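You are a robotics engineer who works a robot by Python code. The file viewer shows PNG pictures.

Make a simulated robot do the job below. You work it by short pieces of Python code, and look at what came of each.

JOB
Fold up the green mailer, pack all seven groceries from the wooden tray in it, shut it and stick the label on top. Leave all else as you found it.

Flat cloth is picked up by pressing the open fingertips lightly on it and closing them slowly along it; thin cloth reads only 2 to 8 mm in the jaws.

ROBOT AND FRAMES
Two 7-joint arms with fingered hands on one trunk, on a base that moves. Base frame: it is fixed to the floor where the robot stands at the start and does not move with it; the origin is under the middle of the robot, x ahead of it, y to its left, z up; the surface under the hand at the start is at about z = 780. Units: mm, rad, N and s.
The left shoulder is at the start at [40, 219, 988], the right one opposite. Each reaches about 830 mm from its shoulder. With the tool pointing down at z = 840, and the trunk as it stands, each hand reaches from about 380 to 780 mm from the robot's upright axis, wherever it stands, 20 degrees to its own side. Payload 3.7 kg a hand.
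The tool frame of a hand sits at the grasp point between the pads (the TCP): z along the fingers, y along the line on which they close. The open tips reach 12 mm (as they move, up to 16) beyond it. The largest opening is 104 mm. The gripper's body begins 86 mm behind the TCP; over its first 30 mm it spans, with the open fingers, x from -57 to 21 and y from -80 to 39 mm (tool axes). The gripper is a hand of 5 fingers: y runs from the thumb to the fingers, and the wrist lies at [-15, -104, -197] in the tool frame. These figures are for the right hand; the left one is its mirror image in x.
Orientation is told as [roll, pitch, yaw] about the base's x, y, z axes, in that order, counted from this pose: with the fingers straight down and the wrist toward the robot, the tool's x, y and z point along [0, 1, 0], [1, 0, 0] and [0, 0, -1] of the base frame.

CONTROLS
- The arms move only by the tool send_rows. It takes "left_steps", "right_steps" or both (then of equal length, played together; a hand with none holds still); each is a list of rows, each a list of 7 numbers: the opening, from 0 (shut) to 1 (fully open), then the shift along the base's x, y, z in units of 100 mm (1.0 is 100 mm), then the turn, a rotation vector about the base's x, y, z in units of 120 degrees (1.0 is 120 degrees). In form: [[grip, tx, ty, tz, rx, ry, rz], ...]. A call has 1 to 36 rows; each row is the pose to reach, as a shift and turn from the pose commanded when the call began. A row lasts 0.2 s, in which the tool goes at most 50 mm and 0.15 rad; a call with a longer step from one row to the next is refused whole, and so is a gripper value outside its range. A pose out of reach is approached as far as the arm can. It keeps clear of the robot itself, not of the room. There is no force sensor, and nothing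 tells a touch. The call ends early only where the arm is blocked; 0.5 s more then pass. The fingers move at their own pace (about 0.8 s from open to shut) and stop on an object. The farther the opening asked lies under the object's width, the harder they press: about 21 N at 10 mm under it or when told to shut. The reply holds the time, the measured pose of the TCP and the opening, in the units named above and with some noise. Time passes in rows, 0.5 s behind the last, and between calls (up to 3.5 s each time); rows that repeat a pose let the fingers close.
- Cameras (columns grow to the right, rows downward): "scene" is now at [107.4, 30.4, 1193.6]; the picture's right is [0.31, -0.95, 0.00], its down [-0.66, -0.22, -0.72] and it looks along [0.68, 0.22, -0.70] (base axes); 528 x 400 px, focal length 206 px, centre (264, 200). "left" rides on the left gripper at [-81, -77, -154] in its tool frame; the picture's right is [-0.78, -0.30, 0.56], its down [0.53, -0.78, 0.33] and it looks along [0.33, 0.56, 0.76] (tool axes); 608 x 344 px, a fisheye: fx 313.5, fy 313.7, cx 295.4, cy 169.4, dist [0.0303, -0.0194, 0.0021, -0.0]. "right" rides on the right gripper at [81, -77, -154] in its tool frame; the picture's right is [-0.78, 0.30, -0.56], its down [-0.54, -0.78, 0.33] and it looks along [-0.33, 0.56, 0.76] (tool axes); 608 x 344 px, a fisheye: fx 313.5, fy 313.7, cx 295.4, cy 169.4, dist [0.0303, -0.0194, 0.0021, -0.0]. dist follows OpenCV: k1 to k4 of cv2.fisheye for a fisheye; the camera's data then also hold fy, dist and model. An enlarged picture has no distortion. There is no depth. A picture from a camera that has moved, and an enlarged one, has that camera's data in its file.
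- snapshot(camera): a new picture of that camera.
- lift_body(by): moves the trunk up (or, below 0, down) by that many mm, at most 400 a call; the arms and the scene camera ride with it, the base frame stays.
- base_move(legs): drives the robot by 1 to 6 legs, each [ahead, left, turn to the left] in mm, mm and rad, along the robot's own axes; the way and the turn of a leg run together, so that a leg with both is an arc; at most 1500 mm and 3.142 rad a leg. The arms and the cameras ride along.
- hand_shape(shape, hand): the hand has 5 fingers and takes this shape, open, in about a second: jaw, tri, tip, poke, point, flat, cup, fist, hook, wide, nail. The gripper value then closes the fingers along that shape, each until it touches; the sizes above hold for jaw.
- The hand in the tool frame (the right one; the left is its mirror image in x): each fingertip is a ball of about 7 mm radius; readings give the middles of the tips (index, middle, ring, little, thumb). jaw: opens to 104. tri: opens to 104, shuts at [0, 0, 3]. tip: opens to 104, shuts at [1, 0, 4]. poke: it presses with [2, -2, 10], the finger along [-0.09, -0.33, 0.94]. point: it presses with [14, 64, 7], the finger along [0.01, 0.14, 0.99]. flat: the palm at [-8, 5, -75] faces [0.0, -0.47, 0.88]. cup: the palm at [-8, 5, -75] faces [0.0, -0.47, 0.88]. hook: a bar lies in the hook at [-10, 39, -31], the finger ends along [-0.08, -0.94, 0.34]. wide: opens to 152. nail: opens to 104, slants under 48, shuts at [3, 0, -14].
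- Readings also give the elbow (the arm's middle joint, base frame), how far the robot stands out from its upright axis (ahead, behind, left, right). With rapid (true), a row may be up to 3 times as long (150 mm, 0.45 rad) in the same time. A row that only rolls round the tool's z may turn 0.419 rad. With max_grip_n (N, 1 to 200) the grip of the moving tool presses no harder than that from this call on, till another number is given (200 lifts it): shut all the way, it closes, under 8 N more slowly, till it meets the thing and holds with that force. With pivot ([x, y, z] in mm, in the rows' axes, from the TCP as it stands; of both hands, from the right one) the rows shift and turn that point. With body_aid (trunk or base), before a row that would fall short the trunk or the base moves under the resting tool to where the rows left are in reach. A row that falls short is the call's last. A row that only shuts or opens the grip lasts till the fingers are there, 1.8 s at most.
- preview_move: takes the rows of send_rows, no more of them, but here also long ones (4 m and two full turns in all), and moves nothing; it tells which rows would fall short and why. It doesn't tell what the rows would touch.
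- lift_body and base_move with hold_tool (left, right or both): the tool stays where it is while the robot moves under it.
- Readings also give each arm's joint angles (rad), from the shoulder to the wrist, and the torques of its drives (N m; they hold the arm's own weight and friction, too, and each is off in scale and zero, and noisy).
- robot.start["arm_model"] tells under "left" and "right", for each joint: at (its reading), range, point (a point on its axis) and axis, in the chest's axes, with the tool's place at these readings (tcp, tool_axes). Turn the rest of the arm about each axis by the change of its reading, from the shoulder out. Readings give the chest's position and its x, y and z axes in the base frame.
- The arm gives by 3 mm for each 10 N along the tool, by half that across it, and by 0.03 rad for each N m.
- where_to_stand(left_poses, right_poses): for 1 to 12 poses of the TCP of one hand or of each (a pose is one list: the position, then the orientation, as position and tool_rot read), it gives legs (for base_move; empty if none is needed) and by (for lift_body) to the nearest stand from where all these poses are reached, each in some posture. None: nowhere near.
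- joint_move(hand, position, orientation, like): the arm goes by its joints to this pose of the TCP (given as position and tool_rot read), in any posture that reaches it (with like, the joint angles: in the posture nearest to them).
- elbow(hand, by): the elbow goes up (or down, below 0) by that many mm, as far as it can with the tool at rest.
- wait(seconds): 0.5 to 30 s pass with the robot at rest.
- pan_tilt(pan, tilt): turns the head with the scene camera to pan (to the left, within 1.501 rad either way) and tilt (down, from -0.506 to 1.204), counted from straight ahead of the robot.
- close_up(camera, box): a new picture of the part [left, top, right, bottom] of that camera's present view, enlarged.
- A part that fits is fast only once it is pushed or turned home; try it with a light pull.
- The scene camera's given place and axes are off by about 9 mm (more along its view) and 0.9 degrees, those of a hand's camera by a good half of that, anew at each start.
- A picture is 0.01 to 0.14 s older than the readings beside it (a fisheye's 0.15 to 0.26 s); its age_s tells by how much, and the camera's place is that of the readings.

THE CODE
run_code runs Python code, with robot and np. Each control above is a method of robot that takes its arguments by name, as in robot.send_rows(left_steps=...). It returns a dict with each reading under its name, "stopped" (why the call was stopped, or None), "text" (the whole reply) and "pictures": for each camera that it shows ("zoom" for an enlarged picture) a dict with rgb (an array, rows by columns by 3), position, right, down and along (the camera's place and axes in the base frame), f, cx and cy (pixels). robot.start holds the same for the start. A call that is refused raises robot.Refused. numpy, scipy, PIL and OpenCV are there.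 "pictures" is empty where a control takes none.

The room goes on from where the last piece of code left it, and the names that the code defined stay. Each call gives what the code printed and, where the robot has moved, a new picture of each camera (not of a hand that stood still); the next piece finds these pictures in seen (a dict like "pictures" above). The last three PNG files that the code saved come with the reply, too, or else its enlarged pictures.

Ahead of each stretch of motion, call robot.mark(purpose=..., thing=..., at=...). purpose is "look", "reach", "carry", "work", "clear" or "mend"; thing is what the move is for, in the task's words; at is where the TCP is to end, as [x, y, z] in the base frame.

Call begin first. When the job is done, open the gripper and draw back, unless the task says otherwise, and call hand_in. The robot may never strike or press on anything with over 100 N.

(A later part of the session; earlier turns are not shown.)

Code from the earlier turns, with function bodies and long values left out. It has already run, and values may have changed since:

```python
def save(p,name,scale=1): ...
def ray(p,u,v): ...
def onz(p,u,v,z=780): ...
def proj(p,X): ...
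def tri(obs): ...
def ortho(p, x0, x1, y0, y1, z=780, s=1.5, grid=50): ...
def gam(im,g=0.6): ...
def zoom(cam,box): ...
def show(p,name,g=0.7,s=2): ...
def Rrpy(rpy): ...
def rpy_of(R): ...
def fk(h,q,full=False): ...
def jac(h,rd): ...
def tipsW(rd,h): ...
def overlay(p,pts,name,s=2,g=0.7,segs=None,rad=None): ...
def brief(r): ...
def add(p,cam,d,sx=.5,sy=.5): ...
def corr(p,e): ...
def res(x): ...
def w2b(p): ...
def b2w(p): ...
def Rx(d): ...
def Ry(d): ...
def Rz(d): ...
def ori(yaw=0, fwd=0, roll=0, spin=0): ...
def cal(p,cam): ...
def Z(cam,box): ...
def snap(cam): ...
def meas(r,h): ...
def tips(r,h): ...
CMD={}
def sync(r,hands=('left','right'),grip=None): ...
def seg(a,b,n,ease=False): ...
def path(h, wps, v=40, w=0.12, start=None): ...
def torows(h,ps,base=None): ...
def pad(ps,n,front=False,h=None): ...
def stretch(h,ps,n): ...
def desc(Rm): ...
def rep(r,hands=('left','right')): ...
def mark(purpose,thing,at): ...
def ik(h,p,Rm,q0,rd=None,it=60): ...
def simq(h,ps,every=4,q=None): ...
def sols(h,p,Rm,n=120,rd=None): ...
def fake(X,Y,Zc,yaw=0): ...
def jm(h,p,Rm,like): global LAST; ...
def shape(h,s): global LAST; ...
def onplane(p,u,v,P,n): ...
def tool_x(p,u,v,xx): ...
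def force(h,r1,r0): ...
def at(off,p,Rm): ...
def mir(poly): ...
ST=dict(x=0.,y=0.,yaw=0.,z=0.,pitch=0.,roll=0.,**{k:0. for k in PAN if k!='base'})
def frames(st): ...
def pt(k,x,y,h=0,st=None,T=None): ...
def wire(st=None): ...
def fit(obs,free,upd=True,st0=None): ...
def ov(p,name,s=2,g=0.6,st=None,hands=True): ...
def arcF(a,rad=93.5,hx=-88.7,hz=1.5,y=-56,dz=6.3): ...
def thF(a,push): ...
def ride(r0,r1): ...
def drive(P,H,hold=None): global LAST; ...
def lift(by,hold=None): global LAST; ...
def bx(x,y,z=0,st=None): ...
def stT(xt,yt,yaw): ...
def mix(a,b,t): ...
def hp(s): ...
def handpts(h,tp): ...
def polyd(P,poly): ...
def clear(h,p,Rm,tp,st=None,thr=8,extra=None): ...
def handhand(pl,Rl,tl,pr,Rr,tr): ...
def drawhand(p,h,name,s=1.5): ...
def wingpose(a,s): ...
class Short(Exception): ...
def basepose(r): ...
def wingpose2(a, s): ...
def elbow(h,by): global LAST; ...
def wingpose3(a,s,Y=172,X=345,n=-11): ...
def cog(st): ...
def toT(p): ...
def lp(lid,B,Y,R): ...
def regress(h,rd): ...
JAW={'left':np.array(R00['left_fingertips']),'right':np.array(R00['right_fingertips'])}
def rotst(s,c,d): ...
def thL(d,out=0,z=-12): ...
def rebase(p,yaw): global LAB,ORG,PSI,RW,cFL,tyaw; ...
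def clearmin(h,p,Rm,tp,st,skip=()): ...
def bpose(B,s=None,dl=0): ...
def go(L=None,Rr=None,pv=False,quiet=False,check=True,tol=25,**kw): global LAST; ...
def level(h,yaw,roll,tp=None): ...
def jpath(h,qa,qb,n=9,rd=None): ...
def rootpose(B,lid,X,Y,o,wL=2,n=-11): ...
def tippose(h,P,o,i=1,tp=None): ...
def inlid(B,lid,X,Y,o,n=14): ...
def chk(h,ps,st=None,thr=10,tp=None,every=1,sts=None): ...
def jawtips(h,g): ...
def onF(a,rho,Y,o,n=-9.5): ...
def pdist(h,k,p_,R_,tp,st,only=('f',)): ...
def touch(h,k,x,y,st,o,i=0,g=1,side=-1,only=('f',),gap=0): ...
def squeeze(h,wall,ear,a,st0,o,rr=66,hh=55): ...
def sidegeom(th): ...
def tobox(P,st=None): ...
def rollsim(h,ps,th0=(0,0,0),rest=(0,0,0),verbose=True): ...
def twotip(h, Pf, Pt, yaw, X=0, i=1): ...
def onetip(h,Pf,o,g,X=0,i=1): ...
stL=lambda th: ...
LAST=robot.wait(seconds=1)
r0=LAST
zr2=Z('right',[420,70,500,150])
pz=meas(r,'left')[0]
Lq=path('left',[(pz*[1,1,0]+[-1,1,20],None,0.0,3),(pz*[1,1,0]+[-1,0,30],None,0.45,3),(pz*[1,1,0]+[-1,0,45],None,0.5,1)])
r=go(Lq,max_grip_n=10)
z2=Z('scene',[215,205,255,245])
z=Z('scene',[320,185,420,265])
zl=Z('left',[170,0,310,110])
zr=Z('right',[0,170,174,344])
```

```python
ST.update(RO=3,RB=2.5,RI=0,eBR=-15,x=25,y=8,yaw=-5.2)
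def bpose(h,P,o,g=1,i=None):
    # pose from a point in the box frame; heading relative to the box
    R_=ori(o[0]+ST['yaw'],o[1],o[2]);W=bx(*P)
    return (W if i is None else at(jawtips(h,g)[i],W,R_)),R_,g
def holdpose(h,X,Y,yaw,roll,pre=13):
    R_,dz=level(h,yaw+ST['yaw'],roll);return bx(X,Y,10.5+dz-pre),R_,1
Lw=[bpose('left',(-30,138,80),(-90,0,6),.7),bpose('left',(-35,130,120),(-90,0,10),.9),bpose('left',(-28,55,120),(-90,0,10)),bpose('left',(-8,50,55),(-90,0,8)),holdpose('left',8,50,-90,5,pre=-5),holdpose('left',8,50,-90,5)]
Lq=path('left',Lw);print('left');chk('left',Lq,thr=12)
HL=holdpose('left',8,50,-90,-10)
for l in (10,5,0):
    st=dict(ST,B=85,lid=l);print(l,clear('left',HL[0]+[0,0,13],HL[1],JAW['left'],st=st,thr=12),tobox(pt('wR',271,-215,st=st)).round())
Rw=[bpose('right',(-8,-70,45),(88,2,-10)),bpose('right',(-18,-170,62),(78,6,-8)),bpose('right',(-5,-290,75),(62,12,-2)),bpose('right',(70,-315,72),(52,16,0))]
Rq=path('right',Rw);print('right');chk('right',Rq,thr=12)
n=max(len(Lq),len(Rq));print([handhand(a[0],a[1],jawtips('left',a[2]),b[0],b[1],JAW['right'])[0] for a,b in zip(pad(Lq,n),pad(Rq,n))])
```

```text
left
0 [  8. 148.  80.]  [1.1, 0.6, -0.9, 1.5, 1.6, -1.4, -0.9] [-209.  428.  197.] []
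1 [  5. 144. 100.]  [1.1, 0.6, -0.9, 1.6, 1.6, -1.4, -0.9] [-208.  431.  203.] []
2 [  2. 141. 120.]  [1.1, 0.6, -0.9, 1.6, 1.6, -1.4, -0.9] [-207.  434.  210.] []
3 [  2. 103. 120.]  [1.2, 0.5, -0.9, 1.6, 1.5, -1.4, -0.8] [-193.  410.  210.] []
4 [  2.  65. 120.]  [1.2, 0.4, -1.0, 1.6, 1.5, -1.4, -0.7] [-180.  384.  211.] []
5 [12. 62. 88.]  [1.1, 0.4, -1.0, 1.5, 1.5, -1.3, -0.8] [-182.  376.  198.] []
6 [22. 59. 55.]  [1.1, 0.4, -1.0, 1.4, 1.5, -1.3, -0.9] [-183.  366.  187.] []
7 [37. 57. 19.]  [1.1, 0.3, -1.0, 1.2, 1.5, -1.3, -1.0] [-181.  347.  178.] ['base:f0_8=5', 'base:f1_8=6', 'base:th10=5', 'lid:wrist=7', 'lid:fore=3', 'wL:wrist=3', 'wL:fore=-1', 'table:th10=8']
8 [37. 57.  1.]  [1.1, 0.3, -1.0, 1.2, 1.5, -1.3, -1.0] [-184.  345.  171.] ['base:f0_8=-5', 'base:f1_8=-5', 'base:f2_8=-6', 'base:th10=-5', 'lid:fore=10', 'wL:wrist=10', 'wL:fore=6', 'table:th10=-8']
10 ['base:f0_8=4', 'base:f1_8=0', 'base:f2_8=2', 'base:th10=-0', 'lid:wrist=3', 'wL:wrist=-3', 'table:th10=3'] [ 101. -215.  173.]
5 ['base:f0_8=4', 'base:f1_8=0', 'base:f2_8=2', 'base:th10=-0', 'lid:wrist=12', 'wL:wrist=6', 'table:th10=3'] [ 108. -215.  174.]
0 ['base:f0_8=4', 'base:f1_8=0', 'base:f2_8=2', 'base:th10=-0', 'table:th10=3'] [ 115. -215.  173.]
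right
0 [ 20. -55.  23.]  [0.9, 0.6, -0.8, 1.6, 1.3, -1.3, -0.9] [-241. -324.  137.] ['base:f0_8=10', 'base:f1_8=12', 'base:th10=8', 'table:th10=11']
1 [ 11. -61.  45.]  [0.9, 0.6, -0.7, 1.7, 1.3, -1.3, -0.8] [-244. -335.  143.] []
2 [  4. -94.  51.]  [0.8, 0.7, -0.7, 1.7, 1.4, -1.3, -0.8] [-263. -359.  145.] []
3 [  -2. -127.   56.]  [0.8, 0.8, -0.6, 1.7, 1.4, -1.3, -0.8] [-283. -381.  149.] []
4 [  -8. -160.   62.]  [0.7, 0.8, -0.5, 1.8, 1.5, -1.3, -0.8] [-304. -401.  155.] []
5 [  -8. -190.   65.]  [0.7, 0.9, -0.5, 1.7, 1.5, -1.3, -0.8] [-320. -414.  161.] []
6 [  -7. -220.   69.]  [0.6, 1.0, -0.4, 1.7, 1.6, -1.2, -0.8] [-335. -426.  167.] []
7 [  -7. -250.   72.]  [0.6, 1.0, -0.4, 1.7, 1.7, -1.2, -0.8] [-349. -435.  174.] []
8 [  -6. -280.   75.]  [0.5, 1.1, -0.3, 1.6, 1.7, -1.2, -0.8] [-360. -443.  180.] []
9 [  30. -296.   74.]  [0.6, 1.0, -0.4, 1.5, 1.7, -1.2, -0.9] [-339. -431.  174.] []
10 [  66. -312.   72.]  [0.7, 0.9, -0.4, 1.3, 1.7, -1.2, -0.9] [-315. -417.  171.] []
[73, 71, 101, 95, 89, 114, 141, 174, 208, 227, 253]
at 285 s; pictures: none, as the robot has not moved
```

```python
HL=holdpose('left',8,50,-90,-12)
Lq=path('left',[(*Lw[0],2),(*Lw[1],2),(*Lw[2],2),(*Lw[3],2),(*Lw[4],1),(*Lw[5],1),(*HL,4)])
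Rq=stretch('right',Rq,len(Lq))
mark('reach','base of the mailer and back-right ear',HL[0])
r=go(Lq,Rq,max_grip_n=200);print(tobox(tips(r,'left')))
st=dict(ST,B=85,lid=8)
z=Z('scene',[190,110,450,300]); ov(z,'b.png',2,0.7,st=st)
zr=Z('right',[0,0,344,344]);ov(zr,'c.png',1.6,0.6,st=st)
zl=Z('left',[200,0,544,344]);ov(zl,'a.png',1.6,0.6,st=st)
```

```text
t 288.7 stopped None
 left p [41.4 54.8 12.6] err [ 3.9 -2.3 10.8] yfr [-95.4   3.3 -10.9] w 98.0 jaw q [1.17, 0.12, -0.99, 0.76, 1.63, -1.48, -1.11] elb [-161.  291.  197.]
 right p [  65.6 -311.5   70.8] err [-0.6  0.6 -1.2] yfr [47.2 16.2  0.1] w 102.4 jaw q [0.71, 0.92, -0.38, 1.29, 1.67, -1.18, -0.88] elb [-314. -417.  172.]
[[  5.8  -9.2  13.8]
 [ 21.1 -10.6  11.8]
 [ 40.3 -12.2  10.1]
 [ 57.5  -8.   26.4]
 [ 10.2 108.2   8.5]]
at 289 s; pictures: scene, right, left, b.png, c.png, a.png
```

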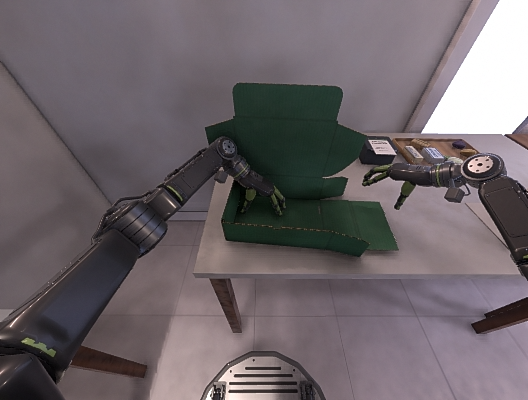

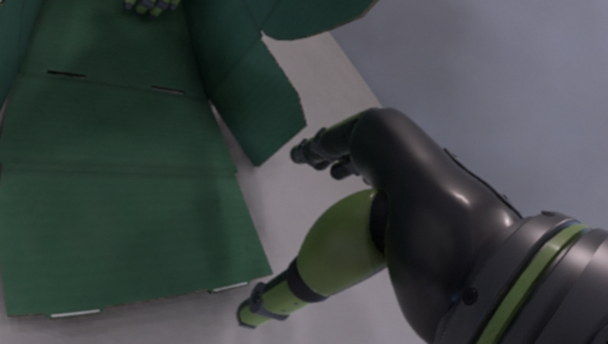

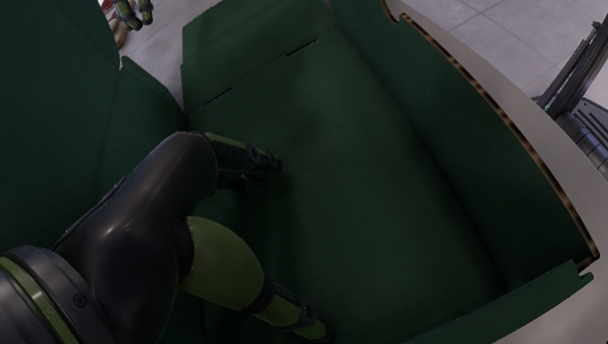

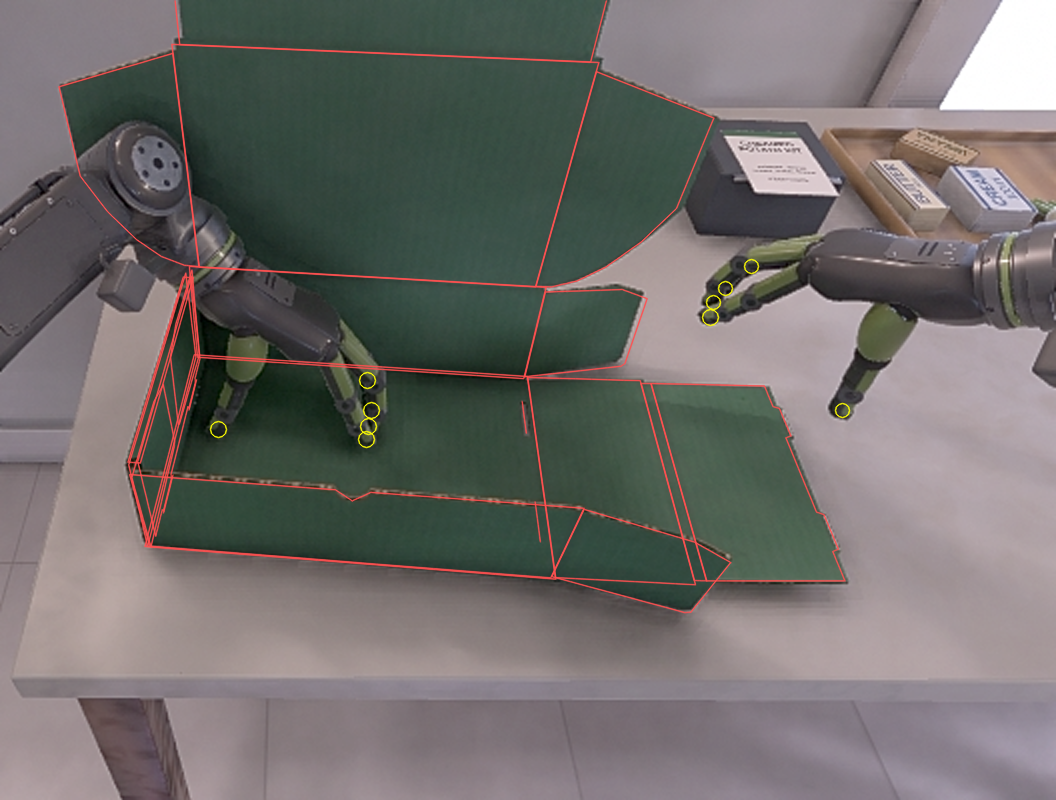

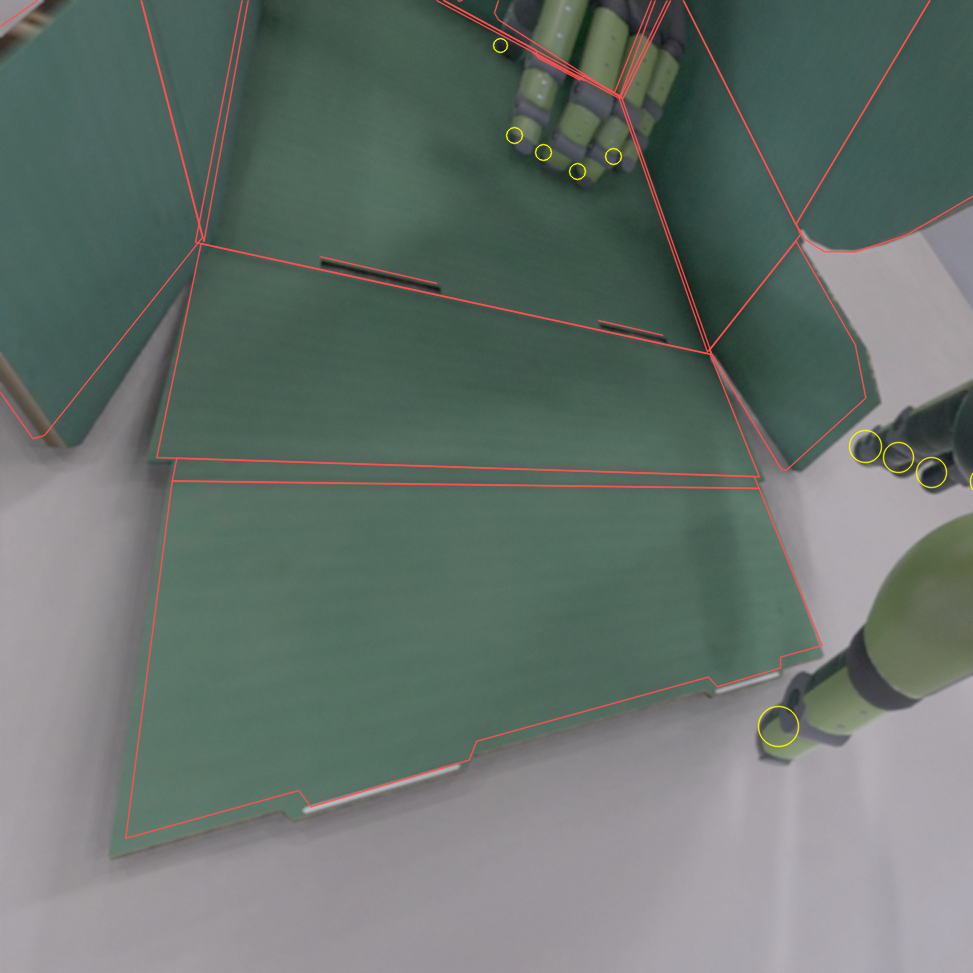

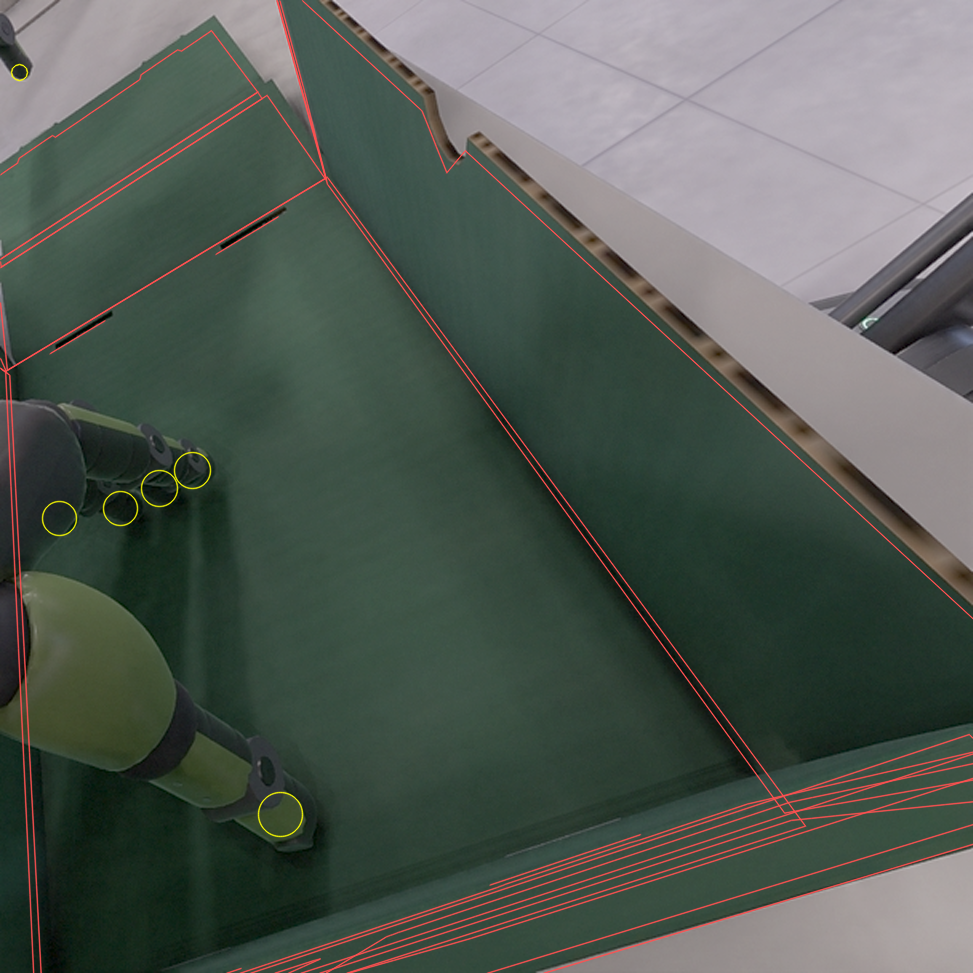

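```python
ST.update(B=85,lid=8)
fit([(z,2,{'RIf':(848,582),'RIb':(769,386),'ROb':(642,379),'eFR1':(731,558),'eFR0':(690,611),'FWr':(581,507),'FWl':(133,472),'FLc':(148,546),'eBR1':(643,293),'eBR0':(622,364),'wR2':(716,118),'wL2':(59,85),'lidRc':(539,286)}),(zr,1.6,{'RIf':(111,854),'RIb':(823,654),'ROf':(149,461),'ROb':(763,479),'eBR1':(881,403),'eBR0':(797,470),'eFR0':(68,446),'sRFn':(321,262),'sRFf':(440,289),'sRBn':(599,325),'sRBf':(666,340)}),(zl,1.6,{'RIf':(214,16),'ROf':(272,80),'sRFn':(285,210),'sRFf':(219,248),'sRBn':(112,314),'sRBf':(55,346),'notchR':(433,91),'notchL':(472,139)})],['x','y','yaw','RO','RB','eBR','eFR','F','B','lid'])
print(tobox(pt('RI',0,-334)),tobox(pt('RO',0,-237)))
def hd(a): return a+ST['yaw']
sqB=[(-21,62,52,(hd(46),20,0)),(2,61,50,(hd(47),20,0)),(25,60,48,(hd(48),19.5,0)),(55,61,50,(hd(49),15,0)),(80,65,50,(hd(49),14,0)),(105,70,50,(hd(45),14,0)),(125,72,51,(hd(37),14,0)),(145,73,52,(hd(27),14,0)),(160,73,53,(hd(19),14,0)),(170,73,54,(hd(14),14,0))]
EB=[];SB=[]
for n,(a,rr,hh,o) in enumerate(sqB):
    st=dict(ST,eBR=a,RO=0,RB=0);p_,R_,nm=touch('right','eBR',98.5+hh,-141-rr,st,o)
    if n<3: p_[2]+=9.5-(p_+R_@JAW['right'][4])[2]
    EB.append((p_,R_,1,1));SB.append(st)
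    print(a,p_,nm,tobox(p_+R_@JAW['right'][0]).round(),tobox(p_+R_@JAW['right'][4]).round(),clear('right',p_,R_,JAW['right'],st=st,thr=10),handhand(*meas(LAST,'left'),JAW['left'],p_,R_,JAW['right']))
tr=[bpose('right',(150,-262,78),(47,18,0),i=0),bpose('right',(162,-205,68),(46,20,0),i=0)]
Rq=path('right',tr+[(*EB[0][:3],2)]);chk('right',Rq,thr=15)
go(None,Rq+path('right',EB[1:],start=Rq[-1]),pv=True);
```

```text
{'x': 25.1, 'y': 5.4, 'yaw': -5.5, 'RO': 4.4, 'RB': 0.4, 'eBR': -21.3, 'eFR': -8.8, 'F': 84.6, 'B': 83.7, 'lid': 9.7} res {'RIf': 8.8, 'RIb': 1.1, 'ROb': 1.1, 'eFR1': 2.1, 'eFR0': 1.6, 'FWr': 5.4, 'FWl': 2.9, 'FLc': 2.8, 'eBR1': 2.2, 'eBR0': 2.6, 'wR2': 1.5, 'wL2': 3.8, 'lidRc': 0.4, 'ROf': 7.5, 'sRFn': 3.8, 'sRFf': 2.1, 'sRBn': 4.2, 'sRBf': 3.6, 'notchR': 3.9, 'notchL': 0.9}
[   0.  -333.3   18.1] [   0.  -236.6   10.1]
-21 [ 120.  -237.7   31.7] f0_4 [ 153. -189.   49.] [  80. -272.   10.] ['eBR:f0_4=1', 'RI:th10=-1', 'table:th10=2'] (192, 'f3_7', 'f0_8')
2 [  93.1 -250.    31.7] f0_4 [ 126. -203.   49.] [  55. -288.   10.] ['eBR:f0_4=0', 'RI:th10=-1', 'table:th10=2'] (195, 'f3_8', 'f0_8')
25 [  62.3 -248.    31.2] f0_4 [  95. -203.   48.] [  25. -290.   10.] ['eBR:f0_4=-1', 'RI:th10=-1', 'table:th10=2'] (185, 'f1_5', 'f0_8')
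55 [  29.9 -228.3   43.8] f0_5 [  61. -185.   56.] [ -10. -275.   26.] ['eBR:f0_5=0'] (159, 'f1_5', 'f0_8')
80 [  13.3 -202.7   46.8] f0_8 [  42. -161.   58.] [ -29. -251.   31.] ['eBR:f0_8=0'] (132, 'f1_5', 'f0_8')
105 [   5.8 -169.8   47.6] f0_8 [  34. -131.   59.] [ -42. -216.   31.] ['eBR:f0_8=0', 'eBR:f1_7=7'] (103, 'f1_5', 'f0_8')
125 [   8.8 -139.8   48. ] f0_8 [  40. -107.   59.] [ -48. -180.   32.] ['eBR:f0_8=0', 'eBR:f1_7=4'] (79, 'f1_4', 'f0_8')
145 [  20.2 -112.1   47.4] f0_8 [ 55. -86.  59.] [ -44. -143.   31.] ['eBR:f0_8=0', 'eBR:f1_7=1', 'eBR:f2_8=5'] (62, 'f1_4', 'f0_8')
160 [ 33.4 -95.5  46.7] f1_7 [ 71. -76.  58.] [ -36. -118.   30.] ['eBR:f0_8=1', 'eBR:f1_7=0', 'eBR:f2_8=2'] (59, 'f1_4', 'f0_7')
170 [ 42.9 -87.1  46.5] f1_7 [ 81. -71.  58.] [ -28. -104.   30.] ['B:f1_7=10', 'B:f2_8=7', 'eBR:f0_8=2', 'eBR:f1_7=0', 'eBR:f2_8=0', 'eBR:f3_8=8'] (58, 'f3_6', 'f0_8')
0 [  88. -312.   67.]  [0.8, 0.9, -0.4, 1.2, 1.6, -1.1, -0.9] [-301. -408.  170.] []
1 [ 110. -312.   63.]  [0.8, 0.8, -0.4, 1.1, 1.6, -1.1, -0.9] [-287. -398.  168.] []
2 [ 119. -283.   57.]  [0.8, 0.8, -0.4, 1.2, 1.5, -1.0, -0.8] [-283. -389.  160.] ['eBR:f0_8=10', 'RI:th10=11']
3 [ 128. -255.   51.]  [0.8, 0.7, -0.5, 1.2, 1.5, -1.0, -0.8] [-278. -379.  152.] ['eBR:f0_6=15', 'RI:th10=6']
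4 [ 124. -246.   41.]  [0.7, 0.7, -0.5, 1.2, 1.5, -1.0, -0.8] [-282. -378.  146.] ['eBR:f0_5=8', 'RI:th10=-2', 'table:th10=11']
5 [ 120. -238.   32.]  [0.7, 0.7, -0.5, 1.3, 1.5, -0.9, -0.7] [-286. -377.  141.] ['eBR:f0_4=0', 'RI:th10=-7', 'table:th10=2']
16 rows every row is in reach
at 289 s; pictures: scene
```

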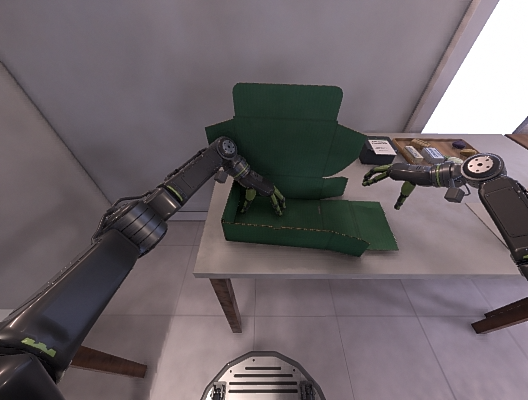

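```python
mark('reach','back-right ear of the mailer',Rq[-1][0])
r=go(None,Rq,quiet=True)
mark('work','back-right ear of the mailer',EB[-1][0])
r=go(None,path('right',[(*e[:3],2) for e in EB[1:3]]))
e=meas(r,'right')[0]-CMD['right'][0]
zr=Z('right',[0,0,344,344]);ov(zr,'a.png',1.6,0.6,st=SB[2])
if np.linalg.norm(e[:2])<5:
    r=go(None,path('right',EB[3:]))
    z=Z('scene',[190,150,410,300]); ov(z,'b.png',2,0.7,st=SB[-1])
    zl=Z('left',[60,0,304,244]);ov(zl,'c.png',1.6,0.6,st=SB[-1])
```

```text
t 291.8 stopped None
 right p [  60.9 -247.2   30.7] err [-1.4  0.7 -0.5] yfr [42.2 19.3 -0.1] w 100.7 jaw q [0.54, 0.9, -0.4, 1.51, 1.54, -0.92, -0.68] elb [-335. -407.  145.]
t 294.6 stopped None
 right p [ 42.3 -86.5  51.2] err [-0.7  0.5  4.7] yfr [ 8.1 14.2  0. ] w 98.7 jaw q [0.61, 0.52, -0.64, 1.98, 0.31, -1.36, 0.64] elb [-287. -317.   87.]
at 295 s; pictures: scene, right, left, a.png, b.png, c.png
```

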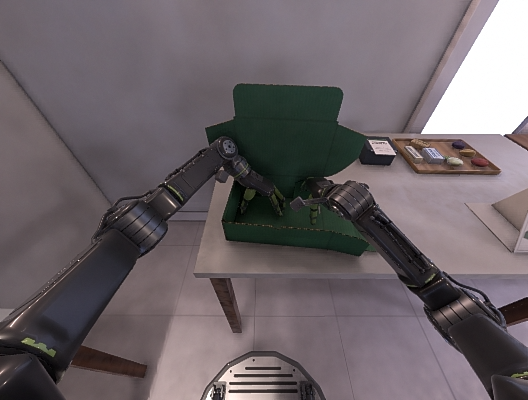

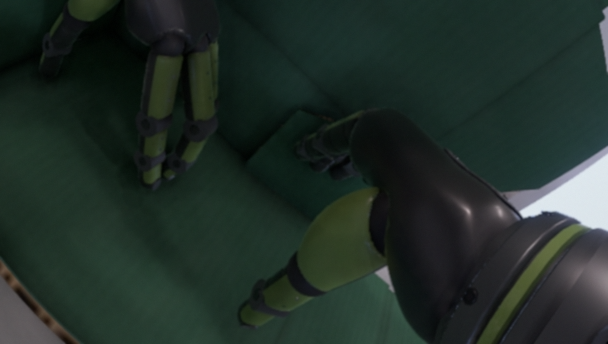

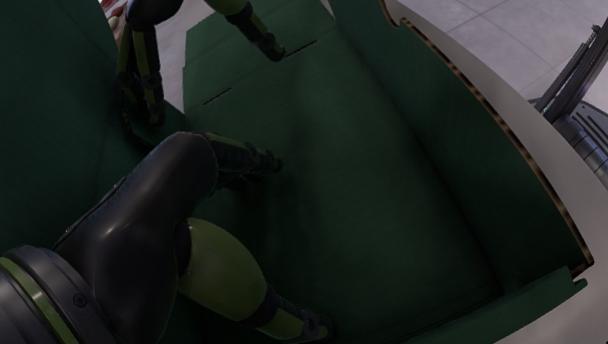

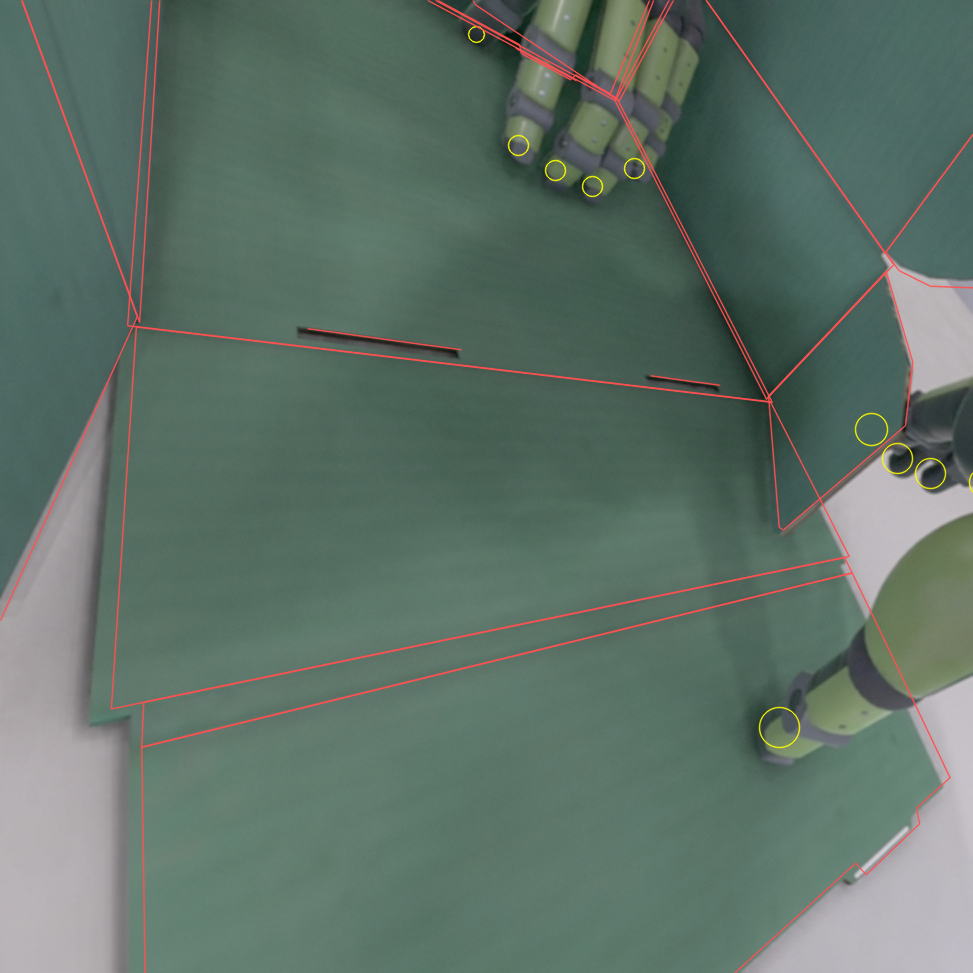

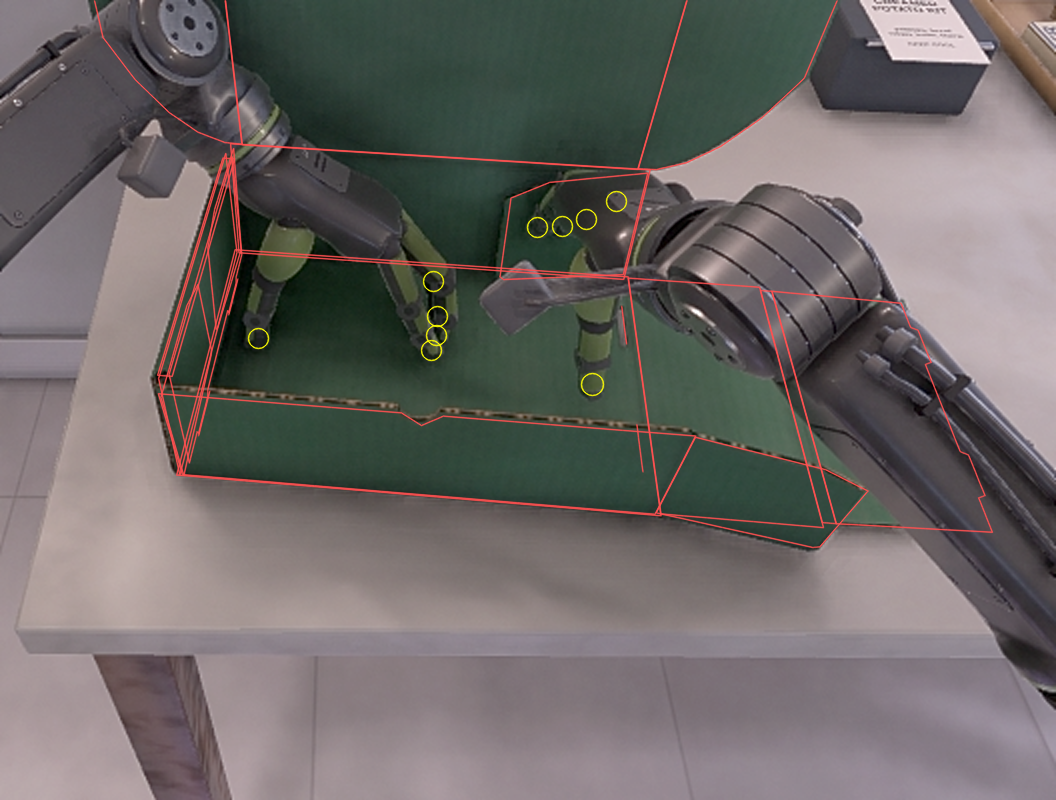

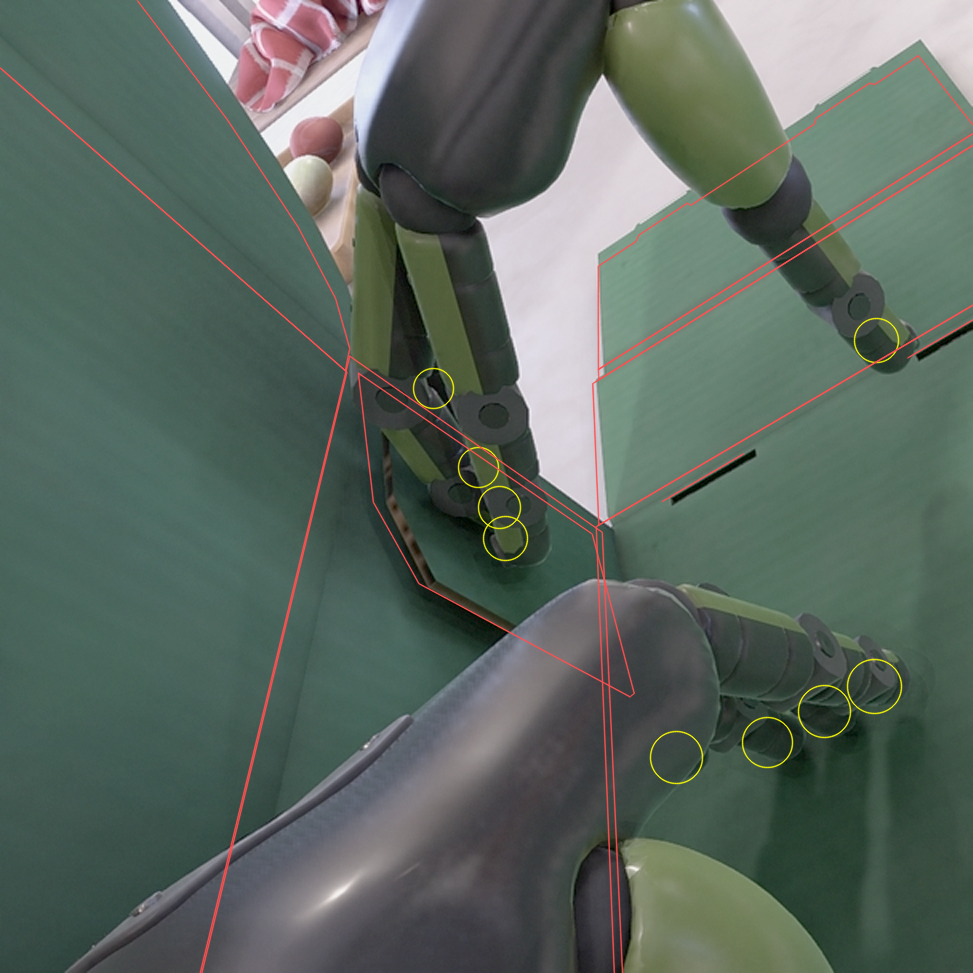

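```python
sqE=[(-10,40,50,(hd(108),20,0),1),(8,42,50,(hd(107),20,0),1),(26,44,50,(hd(104),19.5,0),1),(48,52,52,(hd(84),13,0),1),(70,58,52,(hd(60),10,0),1),(92,62,52,(hd(38),10,0),1),(112,65,52,(hd(24),9,0),0.85),(132,67,52,(hd(15),7,0),0.62)]
EF=[];SF=[]
for n,(a,rr,hh,o,g) in enumerate(sqE):
    st=dict(ST,eFR=a,eBR=92,RO=0,RB=0);p_,R_,nm=touch('right','eFR',-98.5-hh,-141-rr,st,o,g=g,i=2 if n<4 else 0)
    if n<3: p_[2]+=9.5-(p_+R_@JAW['right'][4])[2]
    EF.append((p_,R_,g));SF.append(st)
    print(a,p_,nm,tobox(p_+R_@jawtips('right',g)[2]).round(),tobox(p_+R_@jawtips('right',g)[4]).round(),clear('right',p_,R_,jawtips('right',g),st=st,thr=10),handhand(*meas(LAST,'left'),JAW['left'],p_,R_,JAW['right']))
for a in (150,168):
    p_,R_,g,st=squeeze('right','F','eFR',a,dict(ST,eBR=92),(hd(11),4,0));EF.append((p_,R_,g));SF.append(st)
    print(a,p_,round(g,2),clear('right',p_,R_,jawtips('right',g),st=st,thr=8))
back=[EB[7],EB[6],EB[5],EB[4]]
tr=[bpose('right',(45,-200,62),(54,14,0),i=0),bpose('right',(-20,-258,82),(74,16,0),i=0),bpose('right',(-110,-266,84),(94,18,0),i=2),bpose('right',(-142,-235,82),(104,20,0),i=2),bpose('right',(-140,-188,76),(108,20,0),i=2)]
Rq1=path('right',back+tr[:1]);Rq2=path('right',tr[1:]+[(*EF[0],2)],start=Rq1[-1])
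ST['eBR']=92
chk('right',Rq1+Rq2,thr=14)
t=go(None,Rq1+Rq2,pv=True)['text']
mark('clear','back-right ear of the mailer',Rq1[-1][0])
r=go(None,Rq1)
z=Z('scene',[190,150,410,300]); ov(z,'b.png',2,0.7)
zl=Z('left',[60,0,304,244]);ov(zl,'c.png',1.6,0.6)
ov(snap('right'),'a.png',2,0.6)
```

```text
-10 [-154.1 -213.7   31.7] f3_5 [-148. -174.   52.] [-140. -287.   10.] ['eFR:f3_5=2', 'table:th10=2'] (208, 'f0_6', 'f3_8')
8 [-138.1 -228.6   31.7] f3_5 [-129. -187.   52.] [-124. -301.   10.] ['eFR:f3_6=1', 'table:th10=2'] (208, 'f0_6', 'f3_8')
26 [-117.8 -234.    31.2] f3_6 [-105. -191.   51.] [-106. -305.   10.] ['eFR:f3_6=0', 'RI:th10=7', 'table:th10=2'] (200, 'f0_6', 'f3_8')
48 [-105.5 -223.5   42.7] f3_8 [ -74. -186.   56.] [-114. -297.   27.] ['eFR:f2_8=5', 'eFR:f3_8=0'] (184, 'f0_6', 'f2_8')
70 [ -73.  -210.1   50.9] f1_6 [ -23. -187.   61.] [-106. -274.   39.] ['eFR:f0_8=2', 'eFR:f1_6=0', 'eFR:f2_8=7'] (162, 'f1_5', 'f0_8')
92 [ -76.5 -173.7   52. ] f0_8 [ -21. -174.   62.] [-129. -224.   40.] ['eFR:f0_8=0'] (136, 'f1_5', 'f0_8')
112 [ -72.8 -137.8   54.5] f0_5 [ -26. -157.   63.] [-130. -173.   44.] ['eFR:f0_5=0'] (111, 'f1_5', 'f0_8')
132 [ -70.1 -104.4   57.2] f0_8 [ -39. -135.   62.] [-122. -129.   50.] ['F:th10=9', 'eFR:f0_8=0'] (87, 'f0_5', 'f0_8')
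150 [-71.5 -84.8  61.9] 0.36 ['F:th10=0', 'eFR:f0_8=0']
168 [-79.3 -72.2  61. ] 0.18 ['F:th10=0', 'eFR:f0_8=0', 'eFR:f1_8=7']
0 [  32. -100.   47.]  [0.6, 0.6, -0.6, 2.0, 0.4, -1.3, 0.5] [-301. -341.   96.] ['eBR:f3_6=1']
1 [  20. -112.   47.]  [0.6, 0.7, -0.6, 2.0, 0.6, -1.2, 0.4] [-315. -365.  107.] ['eBR:f2_5=8', 'eBR:f3_7=-4']
2 [  15. -126.   48.]  [0.5, 0.8, -0.6, 2.0, 0.7, -1.1, 0.3] [-325. -384.  119.] ['eBR:f2_5=-2', 'eBR:f3_8=-7']
3 [   9. -140.   48.]  [0.5, 0.8, -0.6, 2.0, 0.9, -1.0, 0.2] [-335. -400.  131.] ['eBR:f1_5=9', 'eBR:f2_6=-8', 'eBR:f3_8=2']
4 [   6. -170.   48.]  [0.5, 1.0, -0.5, 1.9, 1.2, -0.9, -0.1] [-347. -422.  154.] ['eBR:f0_5=-6', 'eBR:f1_6=-6', 'eBR:f2_8=7']
5 [  13. -203.   47.]  [0.6, 1.0, -0.5, 1.8, 1.4, -0.9, -0.4] [-351. -431.  166.] ['eBR:f0_8=13', 'RB:th10=13', 'RI:th10=11']
6 [  15. -224.   49.]  [0.6, 1.0, -0.5, 1.7, 1.5, -0.9, -0.5] [-353. -434.  172.] ['RI:th10=11']
7 [  17. -245.   51.]  [0.6, 1.0, -0.5, 1.6, 1.6, -1.0, -0.7] [-353. -436.  175.] ['RI:th10=12']
8 [  -1. -265.   57.]  [0.5, 1.1, -0.4, 1.6, 1.8, -1.1, -0.9] [-362. -443.  183.] []
9 [ -18. -285.   63.]  [0.5, 1.1, -0.4, 1.5, 1.9, -1.2, -1.0] [-367. -448.  189.] []
10 [ -35. -305.   69.]  [0.5, 1.1, -0.4, 1.4, 2.0, -1.3, -1.2] [-369. -451.  194.] []
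11 [ -70. -305.   68.]  [0.4, 1.2, -0.3, 1.5, 2.1, -1.4, -1.3] [-388. -459.  201.] []
12 [-105. -305.   67.]  [0.3, 1.2, -0.3, 1.5, 2.2, -1.4, -1.4] [-405. -467.  212.] []
13 [-139. -304.   66.]  [0.2, 1.3, -0.2, 1.6, 2.3, -1.5, -1.5] [-422. -474.  227.] []
14 [-149. -289.   64.]  [0.3, 1.3, -0.3, 1.6, 2.3, -1.5, -1.5] [-417. -470.  218.] []
15 [-158. -274.   62.]  [0.3, 1.2, -0.3, 1.6, 2.2, -1.6, -1.5] [-411. -466.  208.] []
16 [-153. -251.   59.]  [0.4, 1.2, -0.3, 1.7, 2.2, -1.6, -1.5] [-397. -458.  193.] ['eFR:f3_8=8']
17 [-148. -229.   56.]  [0.4, 1.1, -0.4, 1.7, 2.1, -1.6, -1.4] [-383. -449.  180.] ['eFR:f3_8=3']
18 [-151. -221.   44.]  [0.4, 1.1, -0.4, 1.7, 2.1, -1.6, -1.5] [-386. -447.  176.] ['eFR:f3_7=3', 'table:th10=14']
19 [-154. -214.   32.]  [0.4, 1.1, -0.4, 1.7, 2.1, -1.5, -1.5] [-388. -446.  171.] ['eFR:f3_5=3', 'table:th10=2']
20 rows every row is in reach

t 300.1 stopped None
 right p [  16.9 -244.6   50.5] err [ 0.2  0.3 -0.3] yfr [48.4 14.2  0. ] w 99.0 jaw q [0.55, 1.02, -0.45, 1.64, 1.61, -1.0, -0.65] elb [-353. -432.  169.]
at 301 s; pictures: scene, right, b.png, c.png, a.png
```

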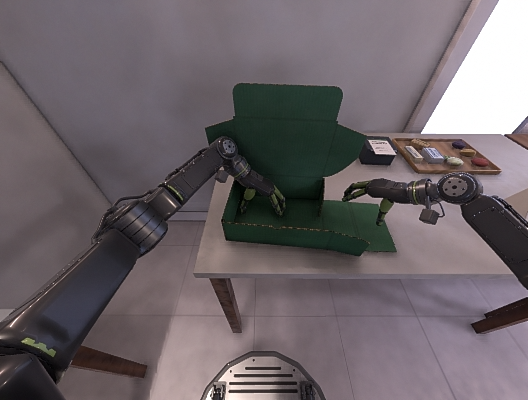

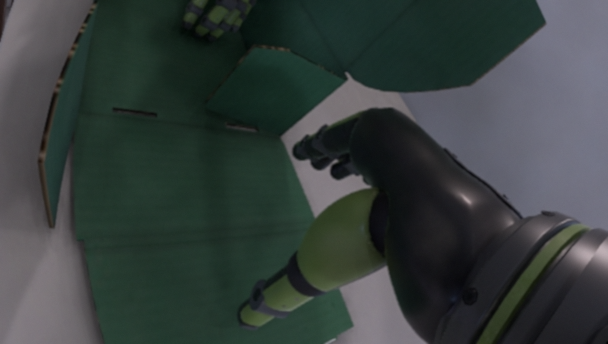

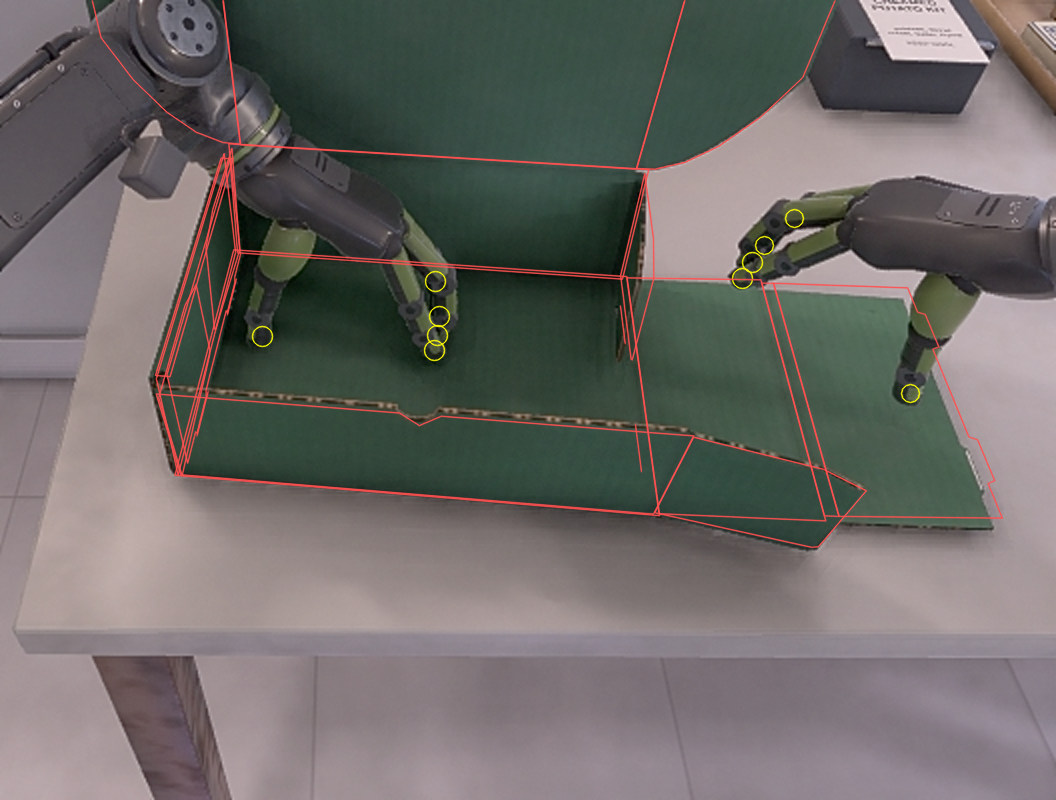

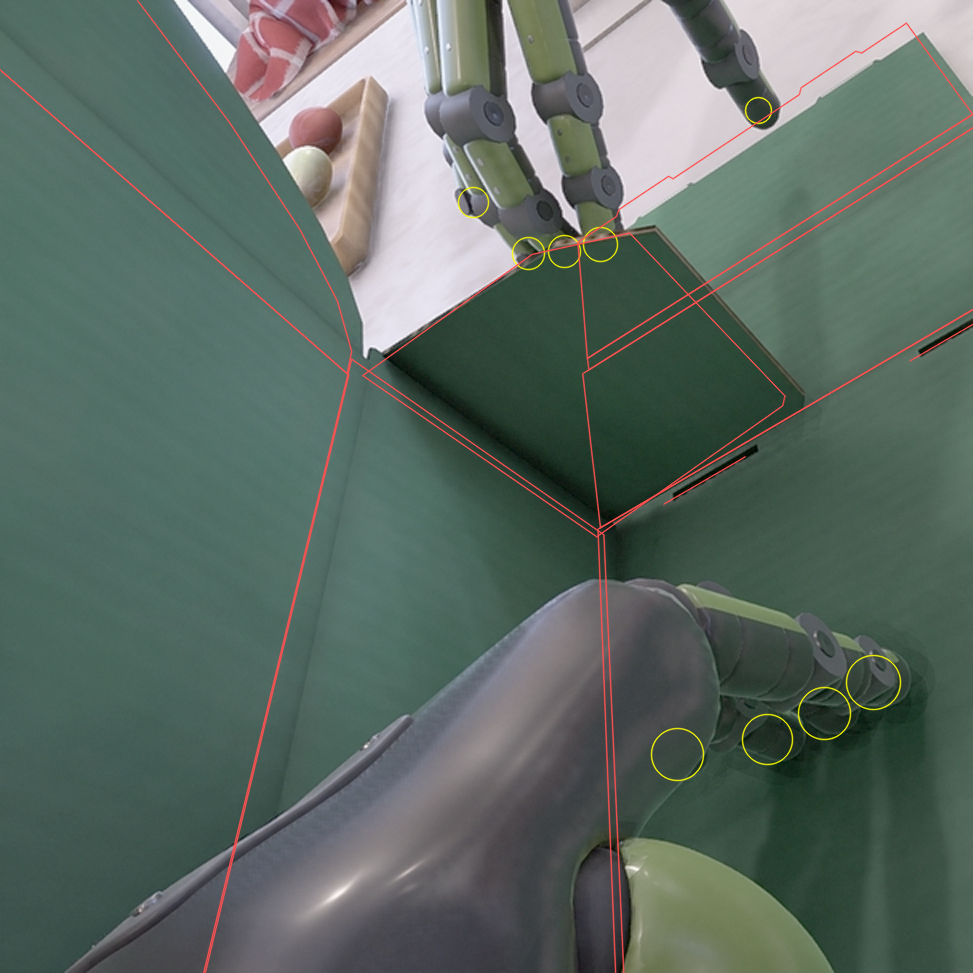

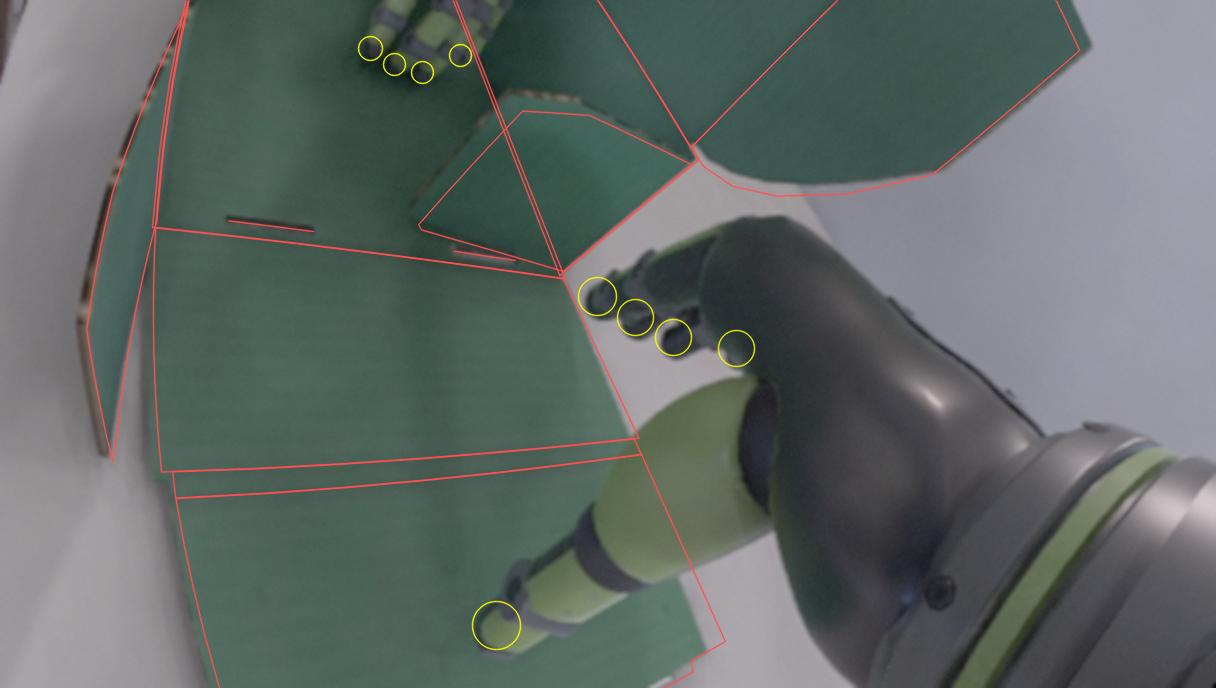

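```python
ST.update(eBR=99,RO=2,RB=0.5,F=86,x=24.5,y=6.5,yaw=-5.3)
sqE=[(-12,38,50,(hd(130),20,0),1),(6,40,50,(hd(128),20,0),1),(22,42,50,(hd(122),19.5,0),1),(46,52,52,(hd(94),13,0),1),(70,58,52,(hd(64),10,0),1),(92,62,52,(hd(40),10,0),1),(112,65,52,(hd(24),9,0),0.85),(132,67,52,(hd(15),7,0),0.62)]
EF=[];SF=[]
for n,(a,rr,hh,o,g) in enumerate(sqE):
    st=dict(ST,eFR=a,RO=0,RB=0);p_,R_,nm=touch('right','eFR',-98.5-hh,-141-rr,st,o,g=g,i=2 if n<4 else 0)
    if n<3: p_[2]+=10-(p_+R_@JAW['right'][4])[2]
    EF.append((p_,R_,g));SF.append(st)
    print(a,p_,nm,tobox(p_+R_@jawtips('right',g)[2]).round(),tobox(p_+R_@jawtips('right',g)[4]).round(),clear('right',p_,R_,jawtips('right',g),st=st,thr=10))
for a in (150,168):
    p_,R_,g,st=squeeze('right','F','eFR',a,ST,(hd(11),4,0));EF.append((p_,R_,g));SF.append(st)
tr=[bpose('right',(-20,-258,84),(78,16,0),i=0),bpose('right',(-112,-268,88),(104,18,0),i=2),bpose('right',(-160,-238,84),(122,20,0),i=2),bpose('right',(-166,-192,70),(130,20,0),i=2)]
Rq2=path('right',tr+[(*EF[0],1)])
chk('right',Rq2,thr=14)
go(None,Rq2+path('right',EF[1:6],start=Rq2[-1]),pv=True);
```

```text
-12 [-131.7 -210.4   32.2] f3_5 [-150. -170.   52.] [-100. -272.   10.] ['eFR:f3_5=2', 'RI:th10=2', 'table:th10=2']
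6 [-121.5 -226.9   32.2] f3_5 [-136. -185.   52.] [ -90. -289.   10.] ['eFR:f3_5=2', 'RI:th10=-1', 'table:th10=2']
22 [-108.1 -236.2   31.7] f3_5 [-115. -192.   51.] [ -80. -300.   10.] ['eFR:f3_5=1', 'RI:th10=-1', 'table:th10=2']
46 [ -98.4 -231.8   41.9] f3_8 [ -76. -189.   55.] [ -96. -305.   27.] ['eFR:f2_8=8', 'eFR:f3_8=0']
70 [ -68.3 -212.3   49.8] f1_6 [ -21. -186.   60.] [ -97. -278.   37.] ['eFR:f0_8=3', 'eFR:f1_6=0', 'eFR:f2_8=6']
92 [ -73.8 -174.7   50.6] f0_8 [ -18. -174.   61.] [-125. -227.   38.] ['eFR:f0_8=0']
112 [ -71.4 -137.5   53.1] f0_5 [ -24. -157.   61.] [-128. -173.   43.] ['eFR:f0_5=0']
132 [ -69.  -103.8   55.9] f0_8 [ -38. -135.   61.] [-121. -129.   49.] ['F:th10=9', 'eFR:f0_8=0']
0 [   5. -260.   56.]  [0.5, 1.0, -0.4, 1.6, 1.7, -1.1, -0.8] [-356. -440.  174.] []
1 [  -7. -275.   61.]  [0.6, 1.0, -0.4, 1.5, 1.8, -1.2, -1.0] [-357. -442.  178.] []
2 [ -19. -290.   66.]  [0.6, 1.1, -0.4, 1.5, 1.9, -1.3, -1.1] [-356. -443.  182.] []
3 [ -31. -305.   71.]  [0.6, 1.1, -0.4, 1.4, 2.0, -1.4, -1.2] [-352. -444.  185.] []
4 [ -56. -306.   71.]  [0.6, 1.1, -0.4, 1.4, 2.0, -1.5, -1.3] [-360. -448.  188.] []
5 [ -81. -307.   70.]  [0.5, 1.1, -0.3, 1.4, 2.1, -1.6, -1.4] [-368. -452.  191.] []
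6 [-106. -309.   70.]  [0.5, 1.1, -0.3, 1.4, 2.1, -1.7, -1.5] [-376. -456.  194.] []
7 [-131. -310.   70.]  [0.5, 1.2, -0.3, 1.5, 2.2, -1.7, -1.5] [-384. -459.  198.] []
8 [-140. -299.   68.]  [0.5, 1.1, -0.4, 1.5, 2.1, -1.8, -1.6] [-376. -455.  191.] []
9 [-148. -289.   66.]  [0.5, 1.1, -0.4, 1.5, 2.1, -1.9, -1.6] [-368. -449.  185.] []
10 [-157. -278.   64.]  [0.5, 1.1, -0.4, 1.5, 2.1, -1.9, -1.6] [-359. -444.  179.] []
11 [-153. -255.   57.]  [0.6, 1.0, -0.5, 1.5, 2.1, -1.9, -1.6] [-344. -431.  167.] []
12 [-150. -231.   50.]  [0.6, 0.9, -0.5, 1.5, 2.1, -2.0, -1.6] [-328. -417.  157.] []
13 [-132. -210.   32.]  [0.7, 0.8, -0.5, 1.5, 2.0, -1.9, -1.6] [-310. -399.  145.] ['eFR:f3_5=4', 'RI:th10=-0', 'table:th10=2']
30 rows every row is in reach
at 303 s; pictures: scene
```

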